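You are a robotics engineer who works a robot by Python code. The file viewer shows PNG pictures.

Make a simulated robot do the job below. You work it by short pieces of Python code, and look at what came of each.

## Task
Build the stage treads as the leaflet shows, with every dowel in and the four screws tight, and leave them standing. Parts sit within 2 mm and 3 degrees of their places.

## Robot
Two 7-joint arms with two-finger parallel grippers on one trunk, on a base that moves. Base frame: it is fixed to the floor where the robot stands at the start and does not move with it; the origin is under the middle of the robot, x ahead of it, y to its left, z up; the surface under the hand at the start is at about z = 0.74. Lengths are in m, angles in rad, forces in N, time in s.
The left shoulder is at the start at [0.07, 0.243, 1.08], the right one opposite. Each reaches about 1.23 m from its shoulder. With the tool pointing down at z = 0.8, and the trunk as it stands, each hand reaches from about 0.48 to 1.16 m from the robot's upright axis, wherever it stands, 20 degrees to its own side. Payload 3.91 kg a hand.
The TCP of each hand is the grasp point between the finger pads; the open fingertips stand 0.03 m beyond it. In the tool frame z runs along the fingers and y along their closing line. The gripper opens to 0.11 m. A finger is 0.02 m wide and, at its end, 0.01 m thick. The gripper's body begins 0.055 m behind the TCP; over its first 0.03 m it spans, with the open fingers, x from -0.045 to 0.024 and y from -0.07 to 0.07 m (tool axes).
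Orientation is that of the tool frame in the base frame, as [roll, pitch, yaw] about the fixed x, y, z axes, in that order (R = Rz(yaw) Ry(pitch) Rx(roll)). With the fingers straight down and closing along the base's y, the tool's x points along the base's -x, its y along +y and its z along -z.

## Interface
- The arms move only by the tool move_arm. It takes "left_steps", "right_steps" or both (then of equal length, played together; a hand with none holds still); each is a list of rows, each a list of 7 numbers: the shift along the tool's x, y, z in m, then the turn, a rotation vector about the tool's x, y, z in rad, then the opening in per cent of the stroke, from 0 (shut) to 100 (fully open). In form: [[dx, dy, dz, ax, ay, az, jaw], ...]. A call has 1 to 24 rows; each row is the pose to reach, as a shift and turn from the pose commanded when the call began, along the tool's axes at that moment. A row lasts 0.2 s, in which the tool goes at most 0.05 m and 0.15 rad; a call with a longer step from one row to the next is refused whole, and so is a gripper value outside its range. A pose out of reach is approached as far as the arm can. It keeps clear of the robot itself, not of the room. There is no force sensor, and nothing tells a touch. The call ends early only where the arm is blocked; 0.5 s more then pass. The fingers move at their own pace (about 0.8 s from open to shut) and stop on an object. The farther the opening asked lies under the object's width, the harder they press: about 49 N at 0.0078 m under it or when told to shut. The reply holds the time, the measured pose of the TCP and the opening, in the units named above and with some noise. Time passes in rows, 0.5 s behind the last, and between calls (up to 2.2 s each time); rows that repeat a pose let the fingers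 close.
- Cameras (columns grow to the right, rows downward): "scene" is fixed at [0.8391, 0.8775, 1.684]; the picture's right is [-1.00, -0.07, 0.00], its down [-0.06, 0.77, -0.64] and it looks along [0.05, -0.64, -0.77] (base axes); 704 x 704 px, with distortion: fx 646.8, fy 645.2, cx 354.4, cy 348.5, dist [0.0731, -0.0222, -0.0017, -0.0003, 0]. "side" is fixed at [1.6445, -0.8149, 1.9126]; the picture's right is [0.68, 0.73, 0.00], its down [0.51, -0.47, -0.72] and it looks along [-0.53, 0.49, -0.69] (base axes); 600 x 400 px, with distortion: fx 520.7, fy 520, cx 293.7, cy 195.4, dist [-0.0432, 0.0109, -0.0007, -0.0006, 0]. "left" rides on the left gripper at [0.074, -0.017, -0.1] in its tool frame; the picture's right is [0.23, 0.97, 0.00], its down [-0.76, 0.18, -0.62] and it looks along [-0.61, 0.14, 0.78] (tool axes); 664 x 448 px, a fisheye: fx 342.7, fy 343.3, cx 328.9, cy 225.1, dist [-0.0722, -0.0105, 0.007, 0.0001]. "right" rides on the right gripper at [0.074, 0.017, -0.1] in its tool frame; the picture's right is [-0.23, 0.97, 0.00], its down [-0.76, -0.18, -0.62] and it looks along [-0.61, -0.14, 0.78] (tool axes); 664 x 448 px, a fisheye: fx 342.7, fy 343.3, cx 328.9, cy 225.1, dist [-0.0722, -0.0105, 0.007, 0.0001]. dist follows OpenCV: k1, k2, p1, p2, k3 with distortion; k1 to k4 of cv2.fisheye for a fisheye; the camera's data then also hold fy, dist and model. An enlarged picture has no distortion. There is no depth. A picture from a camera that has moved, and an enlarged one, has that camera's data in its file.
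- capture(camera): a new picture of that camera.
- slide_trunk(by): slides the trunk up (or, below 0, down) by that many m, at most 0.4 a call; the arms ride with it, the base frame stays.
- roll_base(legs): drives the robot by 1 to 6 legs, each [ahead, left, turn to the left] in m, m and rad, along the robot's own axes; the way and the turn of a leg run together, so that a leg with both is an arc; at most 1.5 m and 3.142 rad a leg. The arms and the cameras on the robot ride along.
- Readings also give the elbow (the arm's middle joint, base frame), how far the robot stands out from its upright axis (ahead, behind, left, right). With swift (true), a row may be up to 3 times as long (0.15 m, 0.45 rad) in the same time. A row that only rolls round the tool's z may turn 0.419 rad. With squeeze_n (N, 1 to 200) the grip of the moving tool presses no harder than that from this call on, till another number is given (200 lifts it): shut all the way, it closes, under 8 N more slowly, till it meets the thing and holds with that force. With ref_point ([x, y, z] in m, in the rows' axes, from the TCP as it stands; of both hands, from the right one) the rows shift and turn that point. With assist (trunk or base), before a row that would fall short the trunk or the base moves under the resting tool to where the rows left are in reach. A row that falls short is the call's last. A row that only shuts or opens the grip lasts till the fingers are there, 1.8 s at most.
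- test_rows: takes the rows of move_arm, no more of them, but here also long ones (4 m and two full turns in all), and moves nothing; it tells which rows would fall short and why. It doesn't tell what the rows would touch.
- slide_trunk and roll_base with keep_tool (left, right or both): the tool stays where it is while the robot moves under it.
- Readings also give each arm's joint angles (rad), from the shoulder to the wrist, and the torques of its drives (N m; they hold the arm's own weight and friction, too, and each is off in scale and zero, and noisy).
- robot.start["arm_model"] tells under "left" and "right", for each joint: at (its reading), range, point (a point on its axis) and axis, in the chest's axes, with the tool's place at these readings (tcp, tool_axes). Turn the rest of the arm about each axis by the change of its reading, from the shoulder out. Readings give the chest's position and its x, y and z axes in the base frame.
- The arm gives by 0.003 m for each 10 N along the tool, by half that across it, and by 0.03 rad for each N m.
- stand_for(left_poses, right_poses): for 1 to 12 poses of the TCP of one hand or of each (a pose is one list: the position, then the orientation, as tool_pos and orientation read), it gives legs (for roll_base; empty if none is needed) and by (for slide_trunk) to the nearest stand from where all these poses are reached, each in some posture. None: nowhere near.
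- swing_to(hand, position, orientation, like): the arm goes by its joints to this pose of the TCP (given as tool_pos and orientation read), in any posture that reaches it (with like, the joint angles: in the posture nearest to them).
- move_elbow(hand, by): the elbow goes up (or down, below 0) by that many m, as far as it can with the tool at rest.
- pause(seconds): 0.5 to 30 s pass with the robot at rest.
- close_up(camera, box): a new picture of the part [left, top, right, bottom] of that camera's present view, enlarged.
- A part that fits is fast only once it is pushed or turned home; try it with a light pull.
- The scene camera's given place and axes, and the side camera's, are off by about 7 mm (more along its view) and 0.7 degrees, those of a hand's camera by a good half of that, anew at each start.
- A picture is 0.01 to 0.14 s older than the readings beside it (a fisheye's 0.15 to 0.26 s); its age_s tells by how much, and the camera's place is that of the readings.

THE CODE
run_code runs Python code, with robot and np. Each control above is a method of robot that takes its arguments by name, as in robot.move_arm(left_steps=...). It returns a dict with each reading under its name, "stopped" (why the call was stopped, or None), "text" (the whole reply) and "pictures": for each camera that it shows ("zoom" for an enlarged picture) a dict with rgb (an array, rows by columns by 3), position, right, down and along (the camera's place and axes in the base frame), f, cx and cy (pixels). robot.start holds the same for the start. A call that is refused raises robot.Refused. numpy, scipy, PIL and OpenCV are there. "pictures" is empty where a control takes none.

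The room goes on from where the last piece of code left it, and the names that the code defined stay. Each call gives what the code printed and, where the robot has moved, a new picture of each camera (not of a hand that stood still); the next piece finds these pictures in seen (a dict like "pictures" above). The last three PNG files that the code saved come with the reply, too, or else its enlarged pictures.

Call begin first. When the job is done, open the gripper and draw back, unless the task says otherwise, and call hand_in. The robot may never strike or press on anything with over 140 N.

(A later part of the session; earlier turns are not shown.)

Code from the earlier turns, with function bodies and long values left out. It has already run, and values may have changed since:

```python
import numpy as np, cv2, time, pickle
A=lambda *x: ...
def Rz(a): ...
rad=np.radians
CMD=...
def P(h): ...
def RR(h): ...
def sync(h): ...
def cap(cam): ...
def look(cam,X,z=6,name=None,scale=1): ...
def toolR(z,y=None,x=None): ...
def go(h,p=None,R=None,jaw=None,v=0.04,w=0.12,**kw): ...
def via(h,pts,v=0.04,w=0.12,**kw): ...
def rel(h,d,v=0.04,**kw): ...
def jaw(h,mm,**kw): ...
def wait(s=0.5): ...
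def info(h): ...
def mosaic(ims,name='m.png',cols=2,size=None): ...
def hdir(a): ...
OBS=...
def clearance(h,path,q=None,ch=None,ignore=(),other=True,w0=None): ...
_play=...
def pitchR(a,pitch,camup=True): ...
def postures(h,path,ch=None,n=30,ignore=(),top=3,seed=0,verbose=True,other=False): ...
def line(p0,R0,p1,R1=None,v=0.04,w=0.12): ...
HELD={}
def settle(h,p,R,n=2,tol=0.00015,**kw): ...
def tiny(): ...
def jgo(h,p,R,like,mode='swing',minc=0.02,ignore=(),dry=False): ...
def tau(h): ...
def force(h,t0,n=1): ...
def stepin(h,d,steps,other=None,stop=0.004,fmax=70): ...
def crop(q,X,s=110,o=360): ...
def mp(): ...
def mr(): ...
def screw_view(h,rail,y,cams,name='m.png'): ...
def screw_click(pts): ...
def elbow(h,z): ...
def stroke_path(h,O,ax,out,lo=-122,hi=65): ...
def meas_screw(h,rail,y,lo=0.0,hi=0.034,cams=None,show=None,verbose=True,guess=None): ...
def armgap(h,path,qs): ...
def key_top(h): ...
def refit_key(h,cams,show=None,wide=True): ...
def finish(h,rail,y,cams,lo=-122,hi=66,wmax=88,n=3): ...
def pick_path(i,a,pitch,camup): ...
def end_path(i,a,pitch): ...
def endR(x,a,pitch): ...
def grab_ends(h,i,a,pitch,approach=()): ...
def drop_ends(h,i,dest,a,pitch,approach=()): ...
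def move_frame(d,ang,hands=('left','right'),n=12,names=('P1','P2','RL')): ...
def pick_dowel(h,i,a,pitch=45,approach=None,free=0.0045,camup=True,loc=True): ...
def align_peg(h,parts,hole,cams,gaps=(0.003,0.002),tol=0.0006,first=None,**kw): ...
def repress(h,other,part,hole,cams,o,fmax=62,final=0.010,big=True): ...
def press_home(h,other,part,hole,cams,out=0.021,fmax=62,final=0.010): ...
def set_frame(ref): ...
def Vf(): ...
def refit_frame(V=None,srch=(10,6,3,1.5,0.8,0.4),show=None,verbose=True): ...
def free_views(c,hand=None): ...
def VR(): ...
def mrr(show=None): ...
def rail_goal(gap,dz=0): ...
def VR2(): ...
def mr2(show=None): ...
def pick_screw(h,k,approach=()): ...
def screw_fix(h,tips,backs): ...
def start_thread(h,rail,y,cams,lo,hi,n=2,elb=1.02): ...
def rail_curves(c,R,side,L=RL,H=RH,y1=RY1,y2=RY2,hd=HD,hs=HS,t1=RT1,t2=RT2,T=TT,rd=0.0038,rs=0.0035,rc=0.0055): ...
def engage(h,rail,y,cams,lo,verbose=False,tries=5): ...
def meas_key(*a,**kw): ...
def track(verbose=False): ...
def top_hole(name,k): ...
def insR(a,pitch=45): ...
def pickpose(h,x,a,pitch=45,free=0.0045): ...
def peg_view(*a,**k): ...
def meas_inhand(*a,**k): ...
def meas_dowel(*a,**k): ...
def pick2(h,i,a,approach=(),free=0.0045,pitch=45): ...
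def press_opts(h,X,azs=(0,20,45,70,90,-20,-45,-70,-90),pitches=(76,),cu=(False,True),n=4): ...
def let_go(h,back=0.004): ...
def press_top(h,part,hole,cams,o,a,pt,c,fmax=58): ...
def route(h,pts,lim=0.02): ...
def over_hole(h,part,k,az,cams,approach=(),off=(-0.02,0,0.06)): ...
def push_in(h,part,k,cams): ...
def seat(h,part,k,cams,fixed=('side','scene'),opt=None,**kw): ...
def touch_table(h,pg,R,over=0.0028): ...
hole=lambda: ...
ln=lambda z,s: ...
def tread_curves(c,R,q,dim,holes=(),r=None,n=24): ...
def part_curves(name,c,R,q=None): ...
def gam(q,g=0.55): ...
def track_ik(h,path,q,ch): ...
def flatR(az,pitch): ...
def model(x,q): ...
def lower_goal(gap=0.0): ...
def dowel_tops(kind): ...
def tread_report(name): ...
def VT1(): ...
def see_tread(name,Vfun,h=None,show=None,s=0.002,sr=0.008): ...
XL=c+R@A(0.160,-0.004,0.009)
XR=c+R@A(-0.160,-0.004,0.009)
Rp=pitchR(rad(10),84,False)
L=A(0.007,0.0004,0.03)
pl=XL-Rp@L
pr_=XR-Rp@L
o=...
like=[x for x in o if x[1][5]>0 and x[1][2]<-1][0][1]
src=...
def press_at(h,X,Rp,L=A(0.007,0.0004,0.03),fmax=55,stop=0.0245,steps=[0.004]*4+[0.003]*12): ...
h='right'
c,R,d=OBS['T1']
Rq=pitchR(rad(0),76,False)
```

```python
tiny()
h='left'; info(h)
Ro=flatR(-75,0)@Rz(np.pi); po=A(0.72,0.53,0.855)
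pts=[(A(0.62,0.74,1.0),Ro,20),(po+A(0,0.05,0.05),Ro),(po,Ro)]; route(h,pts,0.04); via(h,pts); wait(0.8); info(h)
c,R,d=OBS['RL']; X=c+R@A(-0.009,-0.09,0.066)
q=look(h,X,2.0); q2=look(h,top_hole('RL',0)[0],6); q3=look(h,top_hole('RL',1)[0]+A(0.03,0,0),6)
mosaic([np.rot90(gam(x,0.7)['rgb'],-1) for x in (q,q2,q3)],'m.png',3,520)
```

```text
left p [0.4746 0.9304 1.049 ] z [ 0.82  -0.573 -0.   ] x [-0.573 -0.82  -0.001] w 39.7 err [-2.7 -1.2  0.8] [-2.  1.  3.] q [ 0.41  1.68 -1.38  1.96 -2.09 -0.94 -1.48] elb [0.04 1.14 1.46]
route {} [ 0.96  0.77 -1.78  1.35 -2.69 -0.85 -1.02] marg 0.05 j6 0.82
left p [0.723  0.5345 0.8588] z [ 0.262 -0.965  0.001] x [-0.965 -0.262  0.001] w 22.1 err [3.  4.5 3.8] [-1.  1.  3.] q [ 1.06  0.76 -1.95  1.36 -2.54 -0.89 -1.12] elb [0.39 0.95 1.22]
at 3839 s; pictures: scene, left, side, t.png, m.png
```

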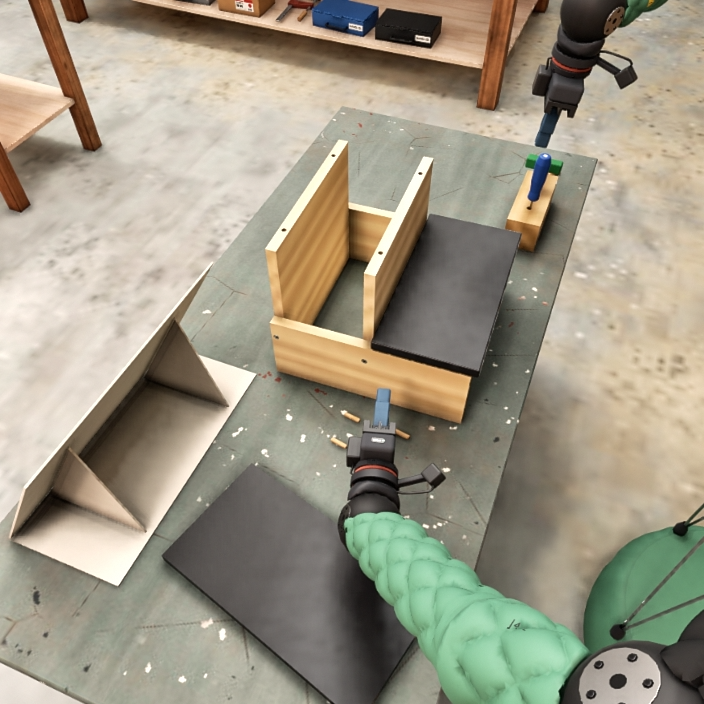

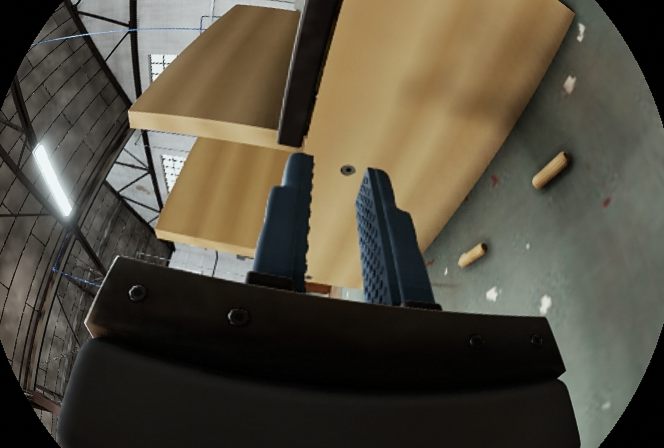

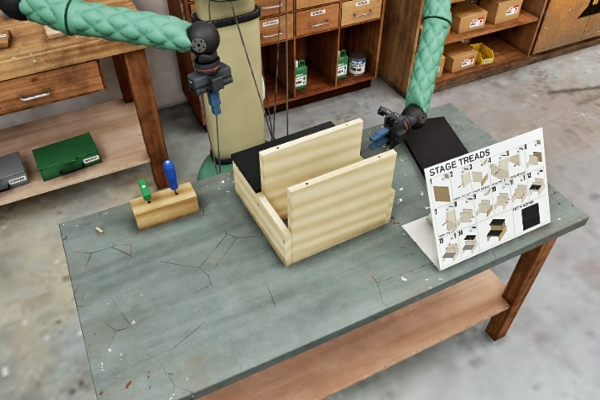

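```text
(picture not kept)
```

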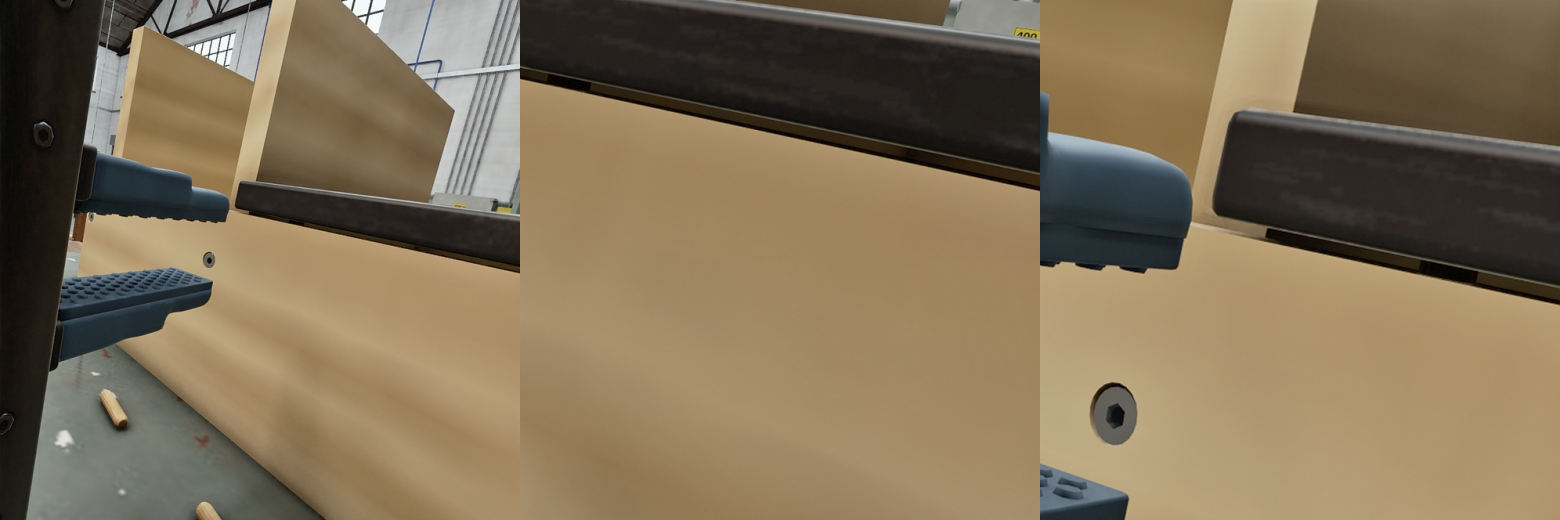

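```python
tiny()
h='right'; c,R,d=OBS['T1']
src='''
def gapview(hc,Xs,k=-1,z=6,s=150,o=400):
    wait(0.6); return [np.rot90(crop(gam(look(hc,X,z),0.7),X,s,o),k) for X in Xs]
'''
exec(src); open('lib4.py','a').write(src)
Xs=[top_hole('RL',1)[0]+A(0,0.009,0),top_hole('RL',0)[0]+A(0,0.009,0)]
ims=gapview('left',Xs)
X=c+R@A(0.166,-0.004,0.009); L=A(0.009,0.0004,0.03); p=X-Rp@L
via(h,[(A(0.66,0.30,1.0),Rp),(p+A(0,0,0.035),Rp,0)]); sync(h); settle(h,p+A(0,0,0.03),Rp,1); go(h,CMD[h][0]-A(0,0,0.026),v=0.012,safe=False); settle(h,p+A(0,0,0.004),Rp,1)
adv,lag=stepin(h,[0,0,-1],[0.005]*4+[0.003]*3+[0.002]*3,stop=0.0275,fmax=66)
ims+=gapview('left',Xs)
rel(h,[0,0,lag+0.004],v=0.008,safe=False); rel(h,[0,0,0.035],v=0.02,safe=False)
ims+=gapview('left',Xs); mosaic([ims[i] for i in(0,2,4,1,3,5)],'m.png',3)
```

```text
cmd:adv 5.0:1.0(7N) 10.0:1.0(18N) 15.0:1.1(30N) 20.0:1.1(40N) 23.0:1.1(48N) 26.0:1.4(52N) 29.0:1.2(60N) lateral [0.8 0.8 0. ]
at 3851 s; pictures: scene, right, side, t.png, m.png
```

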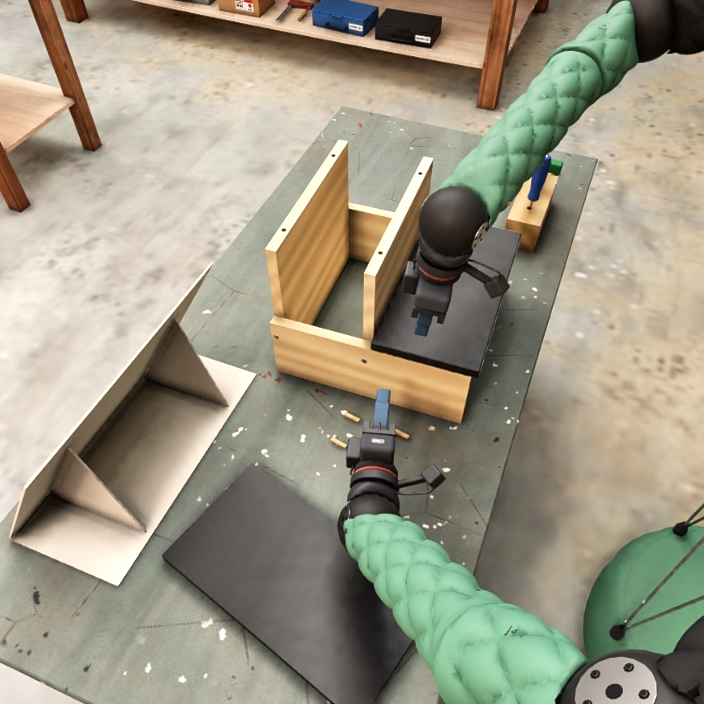

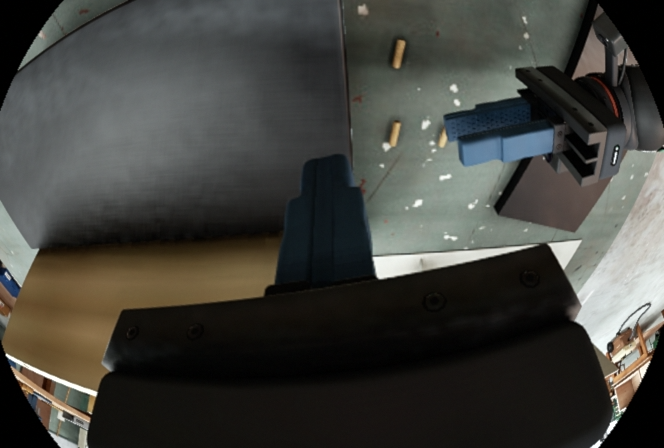

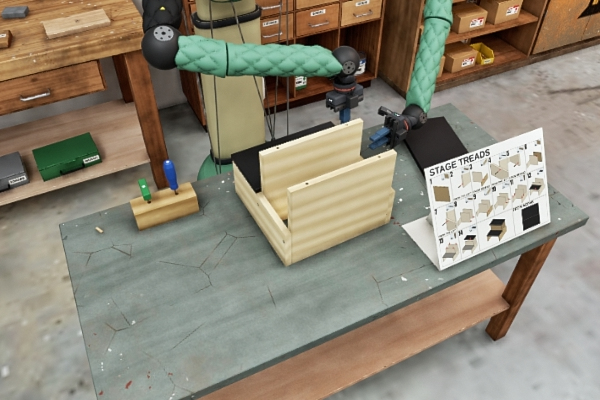

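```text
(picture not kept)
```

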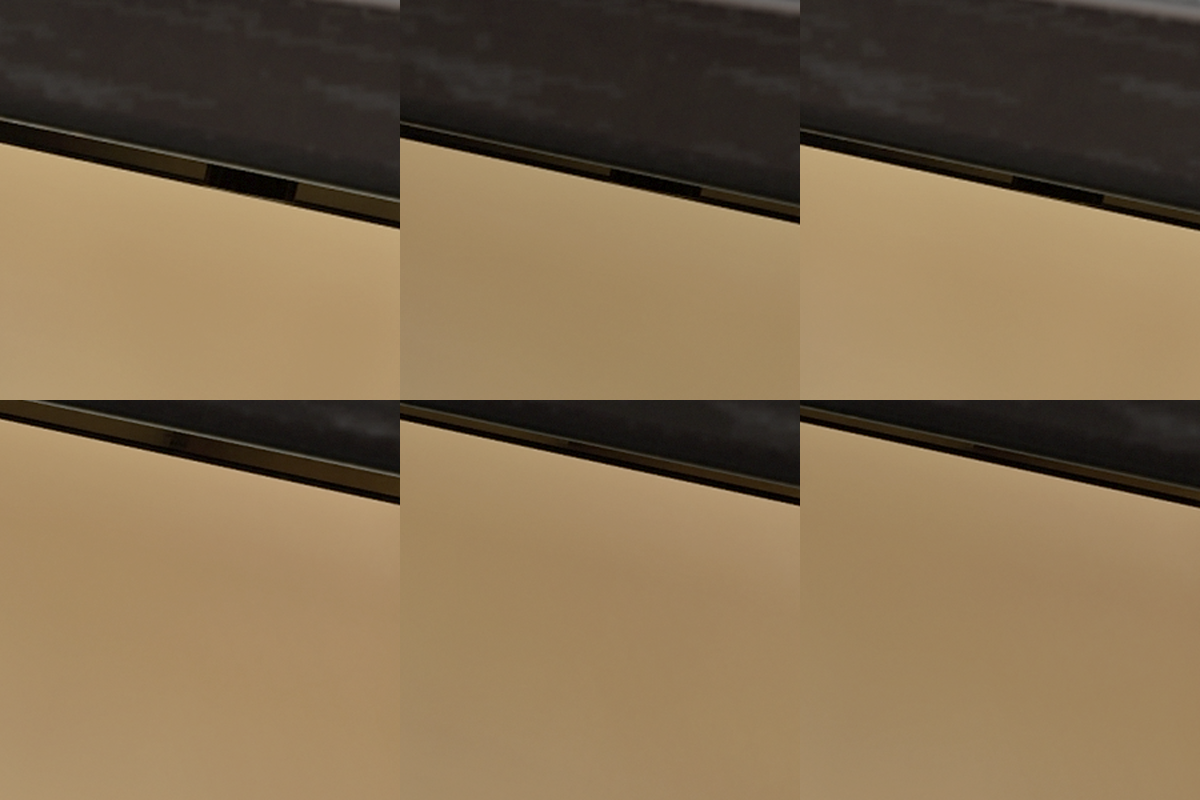

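```python
tiny()
src='''
def press_both(steps,fsum=78,lags=(0.0105,0.019)):
    hs=('left','right'); p0={h:P(h) for h in hs}; c0={h:CMD[h][0].copy() for h in hs}; t0={h:tau(h) for h in hs}; s={h:0. for h in hs}; lag={h:0. for h in hs}; out=[]
    for st in steps:
        for h,x,lm in zip(hs,st,lags):
            s[h]+=max(0,min(x,lm-lag[h]))
        _play({h:[(c0[h]-A(0,0,s[h]),CMD[h][1],None)] for h in hs},check=False)
        adv={h:(p0[h]-P(h))[2] for h in hs}; lag={h:s[h]-adv[h] for h in hs}; F={h:-force(h,t0[h])[2] for h in hs}
        out.append('L%.0f:%.1f(%.0f) R%.0f:%.1f(%.0f)'%tuple(v for h in hs for v in(s[h]*1000,adv[h]*1000,F[h])))
        if sum(F.values())>fsum or all(lag[h]>lm-0.0004 for h,lm in zip(hs,lags)): break
    print(' | '.join(out)); wait(0.5); return lag
def lift_both(lag):
    hs=('left','right'); _play({h:[(CMD[h][0]+A(0,0,(lag[h]+0.005)*i/3),CMD[h][1],None) for i in(1,2,3)] for h in hs},check=False)
'''
exec(src); open('lib4.py','a').write(src)
c,R,d=OBS['T1']; h='right'; L=A(0.009,0.0004,0.03); p=c+R@A(0.135,-0.028,0.009)-Rp@L
via(h,[(p+A(0,0,0.035),Rp,0)]); sync(h); settle(h,p+A(0,0,0.03),Rp,1); go(h,CMD[h][0]-A(0,0,0.026),v=0.012,safe=False); settle(h,p+A(0,0,0.004),Rp,1)
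h='left'; Rl=flatR(-78,2)@Rz(np.pi); pl=c+R@A(0.166,0.016,0.009+0.014)
via(h,[(A(0.70,0.53,0.925),Rl,0),(pl+A(0,0.06,0.02),Rl)]); jaw(h,0,safe=False); sync(h); settle(h,pl+A(0,0.06,0.02),Rl,1)
w,qs=clearance(h,line(P(h),Rl,pl+A(0,0,0.012))+line(pl,Rl,pl)); print({k:v for k,v in w.items() if v[0]<0.03})
go(h,CMD[h][0]+A(0,-0.06,-0.008),v=0.015,touch=['T1']); settle(h,pl+A(0,0,0.004),Rl,2); info('left'); info('right')
mosaic([look('scene',pl,4),gam(cap('left'))],'m.png',2)
```

```text
{('finger', 'RL'): (0.0193, 2), ('finger', 'T1'): (-0.0, 2), ('finger', 'otherhand'): (0.0217, 1)}
left p [0.6751 0.4181 0.9082] z [ 0.209 -0.977 -0.031] x [-0.978 -0.209  0.002] w 0.0 err [-2.  -3.6 -1.7] [6. 5. 4.] q [ 1.08  0.74 -1.91  1.59 -2.51 -0.65 -1.19] elb [0.41 0.94 1.23]
right p [0.7244 0.388  0.9264] z [ 0.105  0.02  -0.994] x [-0.979 -0.173 -0.107] w 0.1 err [-1.5 -3.5  1.3] [3. 4. 1.] q [ 1.17  0.4  -1.62  1.59 -2.06  1.32 -2.07] elb [ 0.5  -0.07  1.23]
at 3860 s; pictures: scene, right, left, side, t.png, m.png
```

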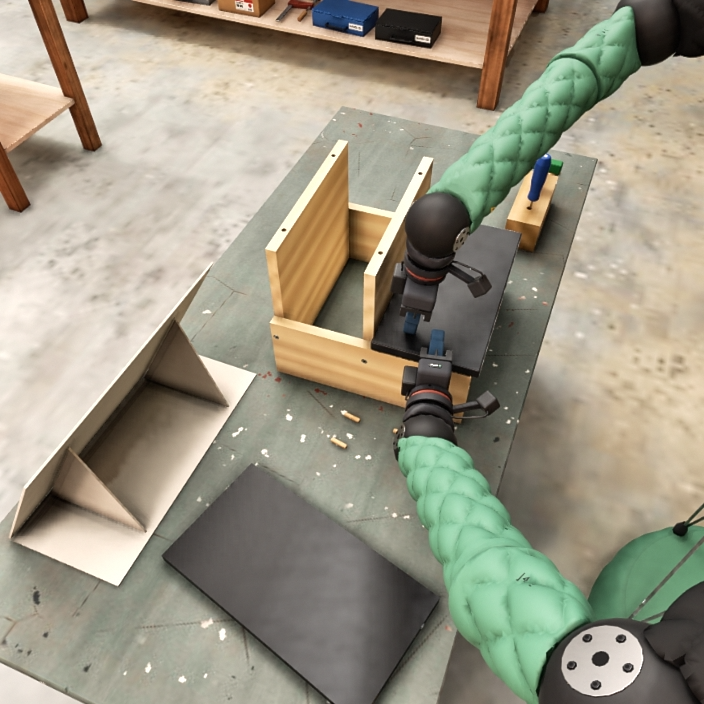

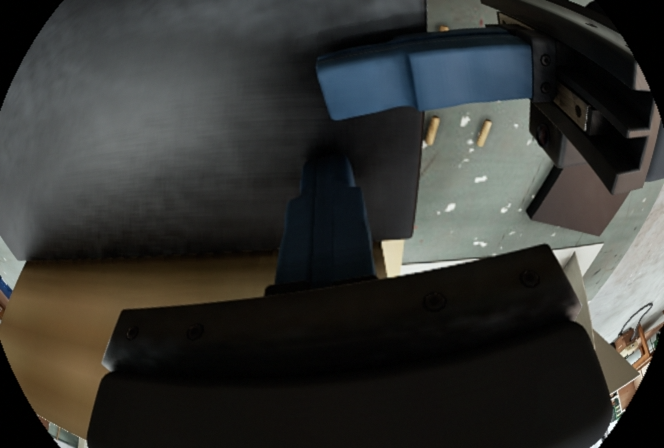

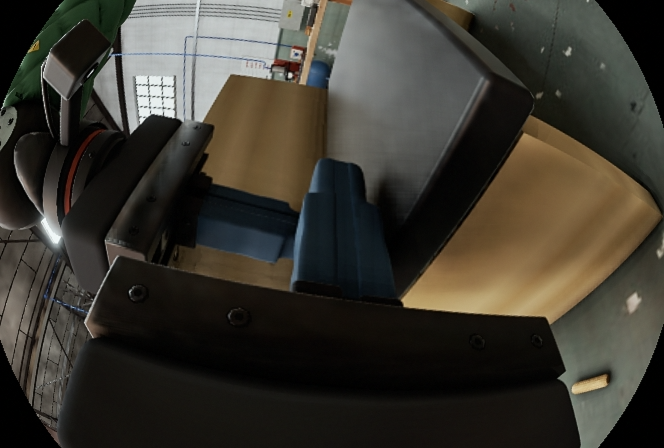

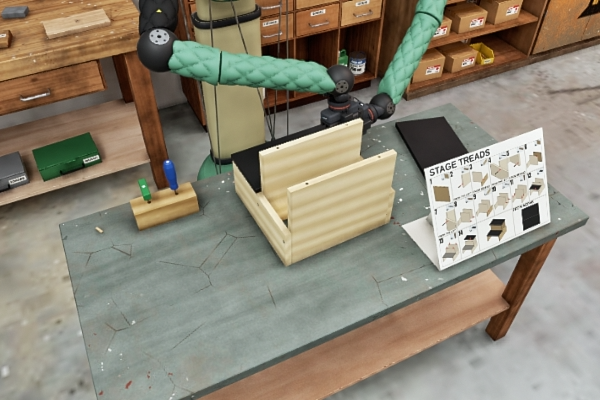

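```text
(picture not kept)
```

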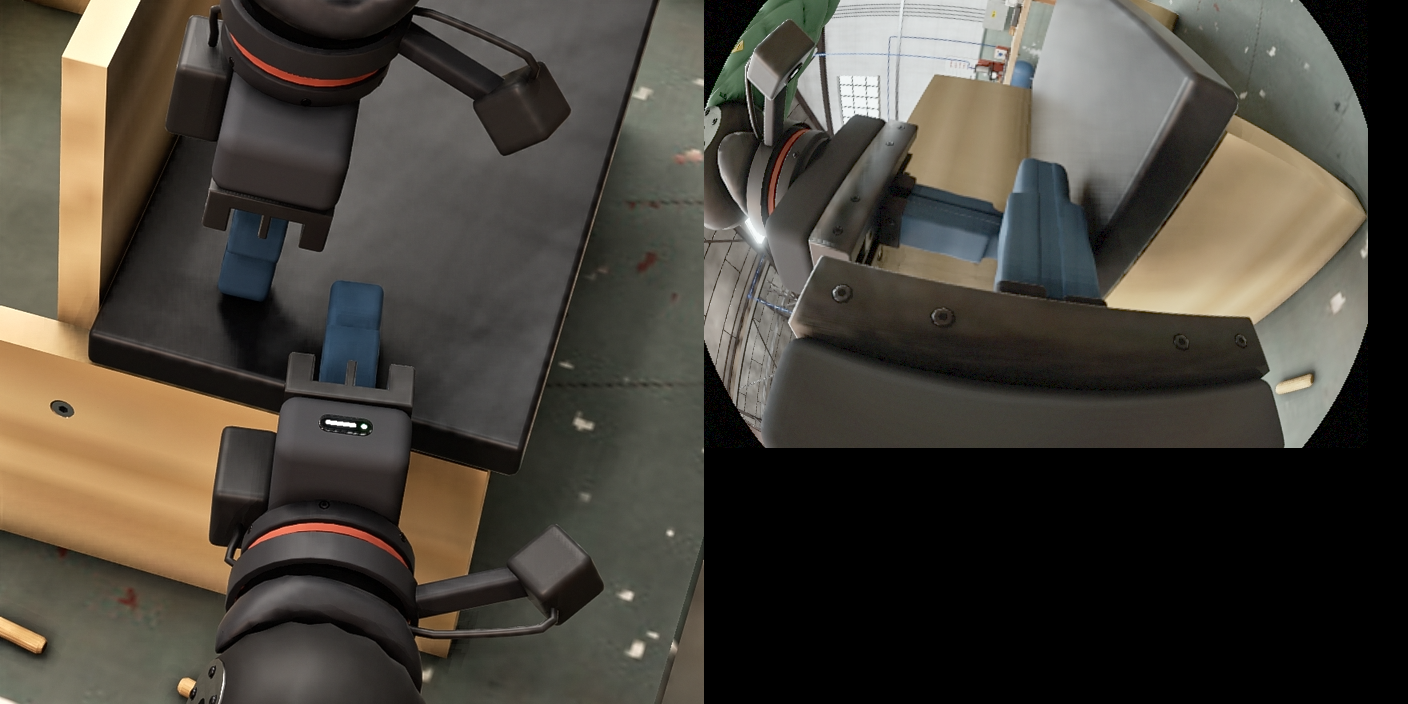

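View /workdir/runs/start0/lib4.py

```text
     1	
     2	def engage(h,rail,y,cams,lo,verbose=False,tries=4):
     3	    for k in range(tries):
     4	        kc,kR,hc,ax,dphi=survey_key(h,rail,y,cams,verbose,ksig=0.00025); th=hexphi(kR)-30
     5	        if th-dphi<lo-7: dphi-=60
     6	        elif th-dphi>lo+53: dphi+=60
     7	        if abs(dphi)>12:
     8	            key_turn(h,ax,-rad(dphi),0); kc,kR,hc,ax,dphi=survey_key(h,rail,y,cams,verbose)
     9	        out0=SC['out']; phi0=SC['phi']
    10	        for j in range(3):
    11	            key_nudge(h,kc,kR,hc,ax,0.003,dphi if j==0 else 0,tilt=(j==0))
    12	            kc,kR,hc,ax,_=meas_key(h,rail,y,cams,srch=KS,verbose=False,osig=0.0002,hsig=0.005); SC['phi']=phi0; d=kc-hc; lat=np.linalg.norm(d-ax*(d@ax))
    13	            if verbose: print('   near',(d*1000).round(2),fit.inl)
    14	            if lat<0.0008: break
    15	        key_nudge(h,kc,kR,hc,ax,0.0,0,tilt=False)
    16	        key_search(h,ax,push=0.0025,r0=0.0002,r1=0.0014+0.0003*k,end=0.003)
    17	        sv=dict(SC); kv=KEY[h]; kc,kR,hc,ax,dphi=meas_key(h,rail,y,cams,srch=KS,verbose=False,osig=0.0002,hsig=0.005); SC.update(sv); KEY[h]=kv; dep=(kc-hc)@ax; lat=np.linalg.norm(kc-hc-ax*dep)
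    18	        good=(dep>0.002 and lat<0.002) or (dep>0.0012 and lat<0.001)
    19	        if verbose or not good: print('  engage',k,((kc-hc)*1000).round(2),fit.inl)
    20	        if good: return ax,dep,hexphi(kR)-30,out0
    21	        rel(h,-ax*0.013,v=0.006,safe=False)
    22	    raise Stop('not engaged')
    23	
    24	def rail_curves(c,R,side,L=RL,H=RH,y1=RY1,y2=RY2,hd=HD,hs=HS,t1=RT1,t2=RT2,T=TT,rd=0.0038,rs=0.0035,rc=0.0055):
    25	    cv=boxm(c,R,(T,L,H)); s=-1 if side=='L' else 1
    26	    for y in(y1,y2):
    27	        cv+=[circ(c+R@A(s*T/2,y,hs-H/2),s*R[:,0],rc,n=40)]
    28	    for y in(t1,t2): cv.append(circ(c+R@A(0,y,H/2),R[:,2],rd))
    29	    return cv
    30	shift_score.__defaults__=(9.,)
    31	def engage(h,rail,y,cams,lo,verbose=False,tries=5):
    32	    for k in range(tries):
    33	        kc,kR,hc,ax,dphi=survey_key(h,rail,y,cams,verbose,ksig=0.00025,wide=True); th=hexphi(kR)-30
    34	        if th-dphi<lo-7: dphi-=60
    35	        elif th-dphi>lo+53: dphi+=60
    36	        if abs(dphi)>12:
    37	            key_turn(h,ax,-rad(dphi),0); kc,kR,hc,ax,dphi=survey_key(h,rail,y,cams,verbose,wide=True)
    38	        out0=SC['out']; phi0=SC['phi']
    39	        key_nudge(h,kc,kR,hc,ax,0.004,dphi)
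    40	        kc,kR,hc,ax,_=meas_key(h,rail,y,cams,srch=KS,verbose=False,osig=0.0002,hsig=0.005,wide=True); SC['phi']=phi0; d=kc-hc
    41	        if verbose: print('   near',(d*1000).round(2),fit.inl)
    42	        key_nudge(h,kc,kR,hc,ax,0.0,0,tilt=False)
    43	        key_search(h,ax,push=0.0025,r0=0.0002,r1=0.0018+0.0002*k,end=0.003,n=23)
    44	        sv=dict(SC); kv=KEY[h]; kc,kR,hc,ax,dphi=meas_key(h,rail,y,cams,srch=KS,verbose=False,osig=0.0002,hsig=0.005,wide=True); SC.update(sv); KEY[h]=kv; dep=(kc-hc)@ax; lat=np.linalg.norm(kc-hc-ax*dep)
    45	        good=(dep>0.002 and lat<0.002) or (dep>0.0014 and lat<0.001)
    46	        if verbose or not good: print('  engage',k,((kc-hc)*1000).round(2),fit.inl)
    47	        if good: return ax,dep,hexphi(kR)-30,out0
    48	        rel(h,-ax*0.013,v=0.006,safe=False)
    49	    raise Stop('not engaged')
    50	
    51	if '_meas_key' not in globals(): _meas_key=meas_key
    52	def meas_key(*a,**kw):
    53	    wait(0.6); return _meas_key(*a,**kw)
    54	def engage(h,rail,y,cams,lo,verbose=False,tries=5):
    55	    for k in range(tries):
    56	        kc,kR,hc,ax,dphi=survey_key(h,rail,y,cams,verbose,ksig=0.00025,wide=True); th=hexphi(kR)-30
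    57	        if th-dphi<lo-7: dphi-=60
    58	        elif th-dphi>lo+53: dphi+=60
    59	        if abs(dphi)>12:
    60	            key_turn(h,ax,-rad(dphi),0); kc,kR,hc,ax,dphi=survey_key(h,rail,y,cams,verbose,wide=True)
    61	        out0=SC['out']; phi0=SC['phi']
    62	        key_nudge(h,kc,kR,hc,ax,0.004,dphi)
    63	        kc,kR,hc,ax,_=meas_key(h,rail,y,cams,srch=KS,verbose=False,osig=0.0002,hsig=0.005,wide=True); SC['phi']=phi0; d=kc-hc
    64	        if verbose: print('   near',(d*1000).round(2),fit.inl)
    65	        key_nudge(h,kc,kR,hc,ax,0.0,0,tilt=False)
    66	        key_search(h,ax,push=0.0025,r0=0.0002,r1=0.0018+0.0002*k,end=0.003,n=23)
    67	        sv=dict(SC); kv=KEY[h]; kc,kR,hc,ax,dphi=meas_key(h,rail,y,cams,srch=KS,verbose=False,osig=0.0002,hsig=0.005,wide=True); SC.update(sv); KEY[h]=kv; dep=(kc-hc)@ax; lat=np.linalg.norm(kc-hc-ax*dep)
    68	        good=(dep>0.002 and lat<0.002) or (dep>0.0009 and lat<0.0009)
    69	        if verbose or not good: print('  engage',k,((kc-hc)*1000).round(2),fit.inl)
    70	        if good: return ax,dep,hexphi(kR)-30,out0
    71	        rel(h,-ax*0.013,v=0.006,safe=False)
    72	    raise Stop('not engaged')
    73	
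    74	
    75	def track(verbose=False):
    76	    set_frame('RR'); refit_frame([look('side',(OBS['RR'][0]+OBS['P1'][0])/2+A(0.03,-0.04,-0.03),4),look('scene',(OBS['P1'][0]+OBS['P2'][0])/2+A(-0.06,0.03,-0.02),2.3)],srch=(6,3,1.5,0.8,0.4),verbose=verbose)
    77	
    78	def top_hole(name,k):
    79	    c,R,d=OBS[name]
    80	    if name[0]=='R': return c+R@A(0,(RT1,RT2)[k],RH/2),-R[:,2]
    81	    s=np.sign(R[:,0]@A(0,1,0))*(1 if k else -1); return c+R@A(s*HT,0,PH/2),-R[:,2]
    82	def insR(a,pitch=45): return pitchR(rad(a),pitch,False)
    83	def pickpose(h,x,a,pitch=45,free=0.0045):
    84	    a=x[2]+np.round((rad(a)-x[2])/np.pi)*np.pi; c=A(x[0],x[1],0)-hdir(a)*(DL/2-free); R=pitchR(a,pitch); return A(c[0],c[1],ZT)-R@corner()-R[:,1]*FY[h]*0.6,R
    85	
    86	for _n in ('peg_view','meas_inhand','meas_dowel'):
    87	    if '_'+_n not in globals(): globals()['_'+_n]=globals()[_n]
    88	def peg_view(*a,**k): wait(0.6); return _peg_view(*a,**k)
    89	def meas_inhand(*a,**k): wait(0.6); return _meas_inhand(*a,**k)
    90	def meas_dowel(*a,**k): wait(0.6); return _meas_dowel(*a,**k)
    91	
    92	def pick2(h,i,a,approach=(),free=0.0045,pitch=45):
    93	    p,R=pickpose(h,DWL[i],a,pitch,free); via(h,list(approach)+[(p+A(0,0,0.035),R,20/1.1)]); sync(h); settle(h,p+A(0,0,0.035),R,1); wait(0.6)
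    94	    q=look(h,[*DWL[i][:2],ZT+DR],3); x=loc_dowel(DWL[i],views=[q]); d=(x-DWL[i]); print('hand view',(d[:2]*1000).round(1),deg(wrap(d[2],np.pi)).round(1))
    95	    if np.linalg.norm(d[:2])>0.006: mosaic([q],'m.png',1); raise Stop('dowel elsewhere')
    96	    DWL[i]=x; a=x[2]+np.round((rad(a)-x[2])/np.pi)*np.pi; pg,R=pickpose(h,x,deg(a),pitch,free)
    97	    go(h,pg+A(0,0,0.012),R,v=0.02); touch_table(h,pg,R); rel(h,[0,0,0.001],safe=False)
    98	    jaw(h,0,squeeze_n=200,safe=False); p,R=pose(h); w=width(h); rel(h,[0,0,0.04],v=0.015,safe=False); print('grip %.1f %.1f'%(w*1000,width(h)*1000))
    99	    cc=R.T@(A(x[0],x[1],ZT+DR)-A(p[0],p[1],pg[2]+0.0002)); cc[1]=FY[h]; INH[h]=(cc,unit((R.T@hdir(a))*A(1,0,1))); print(INH[h])
   100	
   101	def press_opts(h,X,azs=(0,20,45,70,90,-20,-45,-70,-90),pitches=(76,),cu=(False,True),n=4):
   102	    out=[]; lo,hi=A(AM[h]['range']).T
   103	    for a in azs:
   104	      for pt in pitches:
   105	        for c in cu:
   106	            R=pitchR(rad(a),pt,c); L=A(-0.003 if c else 0.003,FY[h]*0.6,0.03); p=A(X)-R@L
   107	            path=path_to(h,[(p+A(0,0,0.03),R,0),(p-A(0,0,0.02),R,0)]); w,qs=clearance(h,path); qs=np.array(qs)
   108	            if ('ik','fail') in w: continue
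   109	            mg=np.minimum(qs-lo,hi-qs)[-2:].min(); cl=min(v[0] for k,v in w.items() if k[0]!='finger')
   110	            out.append((min(mg,0.35)+min(cl,0.025)*15-len(path)*0.006,a,pt,c,round(mg,2),cl,qs[-1].round(2)))
   111	    out.sort(key=lambda o:-o[0])
   112	    for o in out[:n]: print(o[1:])
   113	    return out
   114	def let_go(h,back=0.004):
   115	    rel(h,[0,0,back],safe=False); jaw(h,22,safe=False); rel(h,[0,0,0.035],v=0.012,safe=False)
   116	def press_top(h,part,hole,cams,o,a,pt,c,fmax=58):
   117	    H,hax=hole(); R=pitchR(rad(a),pt,c); L=A(-0.003 if c else 0.003,FY[h]*0.6,0.03); p=H+A(0,0,o+0.0006)-R@L
   118	    via(h,[(p+A(0,0,0.025),R,0)]); jaw(h,0,safe=False); sync(h); settle(h,p+A(0,0,0.02),R,1); go(h,CMD[h][0]-A(0,0,0.016),v=0.012,safe=False); settle(h,p+A(0,0,0.004),R,2)
   119	    press_top.V=[look(k,H+A(0,0,0.02),6) for k in('side','scene')]
   120	    adv,lag=stepin(h,[0,0,-1],[0.004]*4+[0.003]*12,stop=0.03,fmax=fmax); press_top.z=(P(h)+RR(h)@L-H)[2]; print('tips over edge %.1f'%(press_top.z*1000))
   121	    rel(h,[0,0,lag+0.004],v=0.008,safe=False); go(h,CMD[h][0]+A(0,0,0.022),jaw=25,v=0.015,safe=False)
	< truncated line 122 >
   123	
   124	def route(h,pts,lim=0.02):
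   125	    path=path_to(h,pts); w,qs=clearance(h,path); qs=np.array(qs); lo,hi=A(AM[h]['range']).T
   126	    print('route',{k:v for k,v in w.items() if v[0]<lim},qs[-1].round(2),'marg %.2f'%np.minimum(qs-lo,hi-qs).min(),'j6 %.2f'%np.abs(qs[:,5]).min())
   127	def over_hole(h,part,k,az,cams,approach=(),off=(-0.02,0,0.06)):
   128	    hole=lambda:top_hole(part,k); H,_=hole(); DN=A(0,0,-1); p1,R1=peg_pose(h,H+A(off),DN,insR(az))
   129	    pts=[(a[0],R1 if isinstance(a[1],str) else a[1]) for a in approach]+[(p1,R1)]; route(h,pts); via(h,pts)
   130	    meas_inhand(h,cams=cams,show='f.png')
   131	    p1,R1=peg_pose(h,H+A(0,0,0.035),DN,insR(az)); p2,R2=peg_pose(h,H+A(0,0,0.008),DN,insR(az))
   132	    via(h,[(p1,R1)]); sync(h); go(h,p2,R2,v=0.015); settle(h,p2,R2,1)
   133	    tip,dax,H,hax=align_peg(h,[part],hole,cams); info(h)
   134	    mosaic([crop(q,H+A(0,0,0.008),150 if q['cam'] in HE else 60,500) for q in peg_view.V[:len(cams)]],'m.png',3); return tip-H
   135	def push_in(h,part,k,cams):
   136	    hole=lambda:top_hole(part,k); adv,lag=stepin(h,[0,0,-1],[0.002]*7,stop=0.0048,fmax=15)
   137	    tip,dax,H,hax=peg_view(h,f_dowel,0.015,[part],hole,cams,verbose=False,sig=(.0005,.0003,.0005,.02,.02,.02))
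   138	    mosaic([crop(q,H+A(0,0,0.008),150 if q['cam'] in HE else 60,500) for q in peg_view.V[:len(cams)]],'a.png',3); return (H-tip)[2],lag
   139	
   140	def seat(h,part,k,cams,fixed=('side','scene'),opt=None,**kw):
   141	    hole=lambda:top_hole(part,k); dep,lag=push_in(h,part,k,cams)
   142	    if dep<0.0045: raise Stop('only %.1f mm in'%(dep*1000))
   143	    let_go(h,max(lag-0.0005,0)); o,end=meas_dowel(part,hole,0.030-dep,list(fixed),osig=0.002,wide=h if len(fixed)<2 else None)
   144	    if not 0.019<o<0.0265: raise Stop('stand-out %.1f'%(o*1000))
   145	    op=opt or press_opts(h,end,n=1,**kw)[0][1:4]
   146	    return press_top(h,part,hole,list(fixed),o,*op)
   147	
   148	def touch_table(h,pg,R,over=0.0028):
   149	    sync(h); settle(h,pg+A(0,0,0.012),R,2,tol=0.0005); rel(h,[0,0,-0.006],v=0.008,safe=False); t0=tau(h); p0=P(h); c0=CMD[h][0].copy()
   150	    for n in range(1,16):
   151	        go(h,c0-A(0,0,0.001*n),safe=False); lag=0.001*n-(p0-P(h))[2]; F=-force(h,t0)[2]
   152	        if lag>over and (F>8 or lag>0.0048): break
   153	    print('touch dz %.1f lag %.1f F %.0f'%((P(h)[2]-pg[2])*1000,lag*1000,F),end=' ')
   154	    if lag>0.003: rel(h,[0,0,lag-0.003],safe=False)
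   155	def pick2(h,i,a,approach=(),free=0.0045,pitch=45):
   156	    p,R=pickpose(h,DWL[i],a,pitch,free); via(h,list(approach)+[(p+A(0,0,0.035),R,20/1.1)]); sync(h); settle(h,p+A(0,0,0.035),R,1); wait(0.6)
   157	    q=look(h,[*DWL[i][:2],ZT+DR],3); x=loc_dowel(DWL[i],views=[q]); d=(x-DWL[i]); print('hand view',(d[:2]*1000).round(1),deg(wrap(d[2],np.pi)).round(1))
   158	    if np.linalg.norm(d[:2])>0.006: mosaic([q],'m.png',1); raise Stop('dowel elsewhere')
   159	    if abs(wrap(d[2],np.pi))>0.04: x[2]=DWL[i][2]
   160	    DWL[i]=x; a=x[2]+np.round((rad(a)-x[2])/np.pi)*np.pi; pg,R=pickpose(h,x,deg(a),pitch,free)
   161	    go(h,pg+A(0,0,0.012),R,v=0.02); touch_table(h,pg,R); rel(h,[0,0,0.001],safe=False)
   162	    jaw(h,0,squeeze_n=200,safe=False); p,R=pose(h); w=width(h); rel(h,[0,0,0.04],v=0.015,safe=False); print('grip %.1f %.1f'%(w*1000,width(h)*1000))
   163	    cc=R.T@(A(x[0],x[1],ZT+DR)-A(p[0],p[1],pg[2]+0.0002)); cc[1]=FY[h]; INH[h]=(cc,unit((R.T@hdir(a))*A(1,0,1))); print(INH[h])
   164	
   165	def press_top(h,part,hole,cams,o,a,pt,c,fmax=58):
   166	    H,hax=hole(); R=pitchR(rad(a),pt,c); L=A(-0.003 if c else 0.003,FY[h]*0.6,0.03); p=H+A(0,0,o+0.0006)-R@L
   167	    via(h,[(p+A(0,0,0.025),R,0)]); jaw(h,0,safe=False); sync(h); settle(h,p+A(0,0,0.02),R,1); go(h,CMD[h][0]-A(0,0,0.016),v=0.012,safe=False); settle(h,p+A(0,0,0.004),R,2)
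   168	    press_top.V=[look(k,H+A(0,0,0.02),6) for k in('side','scene')]
   169	    adv,lag=stepin(h,[0,0,-1],[0.004]*4+[0.003]*12,stop=0.0245,fmax=fmax); press_top.z=(P(h)+RR(h)@L-H)[2]; print('tips over edge %.1f'%(press_top.z*1000))
   170	    rel(h,[0,0,lag+0.004],v=0.008,safe=False); go(h,CMD[h][0]+A(0,0,0.022),jaw=25,v=0.015,safe=False)
   171	    return meas_dowel(part,hole,0.010,cams,show='f.png',psig=(0.0015,0.004),osig=0.0015)[0]
   172	
   173	
   174	TR=0.0025; THOLE={}
   175	def tread_curves(c,R,q,dim,holes=(),r=None,n=24):
   176	    r=r or TR; cam=q['position']; hd=A(dim)/2-r; cv=[]
   177	    for k in range(3):
   178	        i,j=(k+1)%3,(k+2)%3
   179	        for si in(-1,1):
   180	            for sj in(-1,1):
   181	                m=c+R[:,i]*si*hd[i]+R[:,j]*sj*hd[j]
   182	                for s in cylm(m-R[:,k]*hd[k],m+R[:,k]*hd[k],r,cam,name='t',n=n if dim[k]>0.03 else 5,trim=0.002):
   183	                    o=(s['P'][0]-m)@R; s['mask']=np.full(len(s['P']),(o[i]*si>=0) and (o[j]*sj>=0)); cv.append(s)
   184	    for x,y in holes: cv.append(circ(c+R@A(x,y,-dim[2]/2),-R[:,2],0.0047,n=20))
   185	    return cv
   186	if '_part_curves' not in globals(): _part_curves=part_curves
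   187	def part_curves(name,c,R,q=None):
   188	    if name[0]=='T' and q is not None: return tread_curves(c,R,q,OBS[name][2],THOLE.get(name,()),n=90 if q['cam'] in HE else 30)
   189	    return _part_curves(name,c,R,q)
   190	def gam(q,g=0.55): return dict({k:v for k,v in q.items() if k not in('_l','_g')},rgb=((q['rgb']/255.)**g*255).astype(np.uint8))
   191	def tread_curves(c,R,q,dim,holes=(),r=None,n=24):
   192	    r=r or TR; cam=q['position']; hd=A(dim)/2-r; cv=[]
   193	    for k in range(3):
   194	        i,j=(k+1)%3,(k+2)%3
   195	        for si in(-1,1):
   196	            for sj in(-1,1):
   197	                m=c+R[:,i]*si*hd[i]+R[:,j]*sj*hd[j]
   198	                for s in cylm(m-R[:,k]*hd[k],m+R[:,k]*hd[k],r,cam,name='t',n=n if dim[k]>0.03 else 5,trim=0.002):
   199	                    o=(s['P'][0]-m)@R; s['mask']=np.full(len(s['P']),(o[i]*si>=0) and (o[j]*sj>=0)); cv.append(s)
   200	    for x,y in holes: cv.append(circ(c+R@A(x,y,-dim[2]/2),-R[:,2],0.005,n=20))
   201	    return cv
   202	TR=0.002
   203	
   204	def lower_goal(gap=0.0):
   205	    Hs=np.array([top_hole(n,k)[0] for n in('RL','RR') for k in(0,1)]); m=Hs.mean(0); yv=unit((Hs[0]+Hs[2]-Hs[1]-Hs[3])*A(1,1,0)); xv=unit((Hs[0]+Hs[1]-Hs[2]-Hs[3])*A(1,1,0))
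   206	    xv=unit(xv+0.3*np.cross(yv,[0,0,1])); yv=np.cross([0,0,1],xv); R=np.stack([xv,yv,A(0,0,1)],1)
   207	    return m-R@A(0,(0.0432-0.0515)/2,-0.009-gap),R
   208	
   209	def dowel_tops(kind):
   210	    return np.array([top_hole(n,k)[0]+A(0,0,0.0098) for n in(('RL','RR') if kind=='T1' else('P2','P1')) for k in(0,1)])
   211	def tread_report(name):
   212	    c,R,d=OBS[name]; Hs=np.array([c+R@A(x,y,-0.009) for x,y in THOLE[name]]); out=[]
   213	    for D in dowel_tops(name):
   214	        e=Hs[np.argmin(np.linalg.norm(Hs-D,axis=1))]-D; out.append((e*1000).round(1))
   215	    print('hole-dowel',*out); return np.array(out)
   216	def VT1():
   217	    c=lower_goal()[0]; return [look('scene',c+A(0.04,0,-0.01),2.5),look('side',c+A(0.02,-0.02,0),3.3),look('scene',c+A(0.0,0.15,0),5),look('side',c+A(0,-0.15,0),6)]
   218	def see_tread(name,Vfun,h=None,show=None,s=0.002,sr=0.008):
   219	    wait(0.7); V=Vfun(); refit_frame(V,srch=(3,1.5,0.8,0.4),verbose=False); i0=fit.inl
   220	    measure([name],V,s=s,sr=sr,srch=(3,1.8,0.9,0.4),show=show,verbose=False); see_tread.V=V
   221	    if h: attach(h,name)
   222	    print(i0,fit.inl,end=' '); return tread_report(name)
   223	
   224	def press_at(h,X,Rp,L=A(0.007,0.0004,0.03),fmax=55,stop=0.0245,steps=[0.004]*4+[0.003]*12):
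   225	    p=A(X)-Rp@L; via(h,[(p+A(0,0,0.035),Rp,0)]); sync(h); settle(h,p+A(0,0,0.03),Rp,1); go(h,CMD[h][0]-A(0,0,0.026),v=0.012,safe=False); settle(h,p+A(0,0,0.004),Rp,1)
   226	    adv,lag=stepin(h,[0,0,-1],steps,stop=stop,fmax=fmax); rel(h,[0,0,lag+0.004],v=0.008,safe=False); rel(h,[0,0,0.035],v=0.02,safe=False)
   227	
   228	def gapview(hc,Xs,k=-1,z=6,s=150,o=400):
   229	    wait(0.6); return [np.rot90(crop(gam(look(hc,X,z),0.7),X,s,o),k) for X in Xs]
   230	
   231	def press_both(steps,fsum=78,lags=(0.0105,0.019)):
   232	    hs=('left','right'); p0={h:P(h) for h in hs}; c0={h:CMD[h][0].copy() for h in hs}; t0={h:tau(h) for h in hs}; s={h:0. for h in hs}; lag={h:0. for h in hs}; out=[]
   233	    for st in steps:
   234	        for h,x,lm in zip(hs,st,lags):
   235	            s[h]+=max(0,min(x,lm-lag[h]))
   236	        _play({h:[(c0[h]-A(0,0,s[h]),CMD[h][1],None)] for h in hs},check=False)
   237	        adv={h:(p0[h]-P(h))[2] for h in hs}; lag={h:s[h]-adv[h] for h in hs}; F={h:-force(h,t0[h])[2] for h in hs}
   238	        out.append('L%.0f:%.1f(%.0f) R%.0f:%.1f(%.0f)'%tuple(v for h in hs for v in(s[h]*1000,adv[h]*1000,F[h])))
   239	        if sum(F.values())>fsum or all(lag[h]>lm-0.0004 for h,lm in zip(hs,lags)): break
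   240	    print(' | '.join(out)); wait(0.5); return lag
   241	def lift_both(lag):
   242	    hs=('left','right'); _play({h:[(CMD[h][0]+A(0,0,(lag[h]+0.005)*i/3),CMD[h][1],None) for i in(1,2,3)] for h in hs},check=False)
   243	
```

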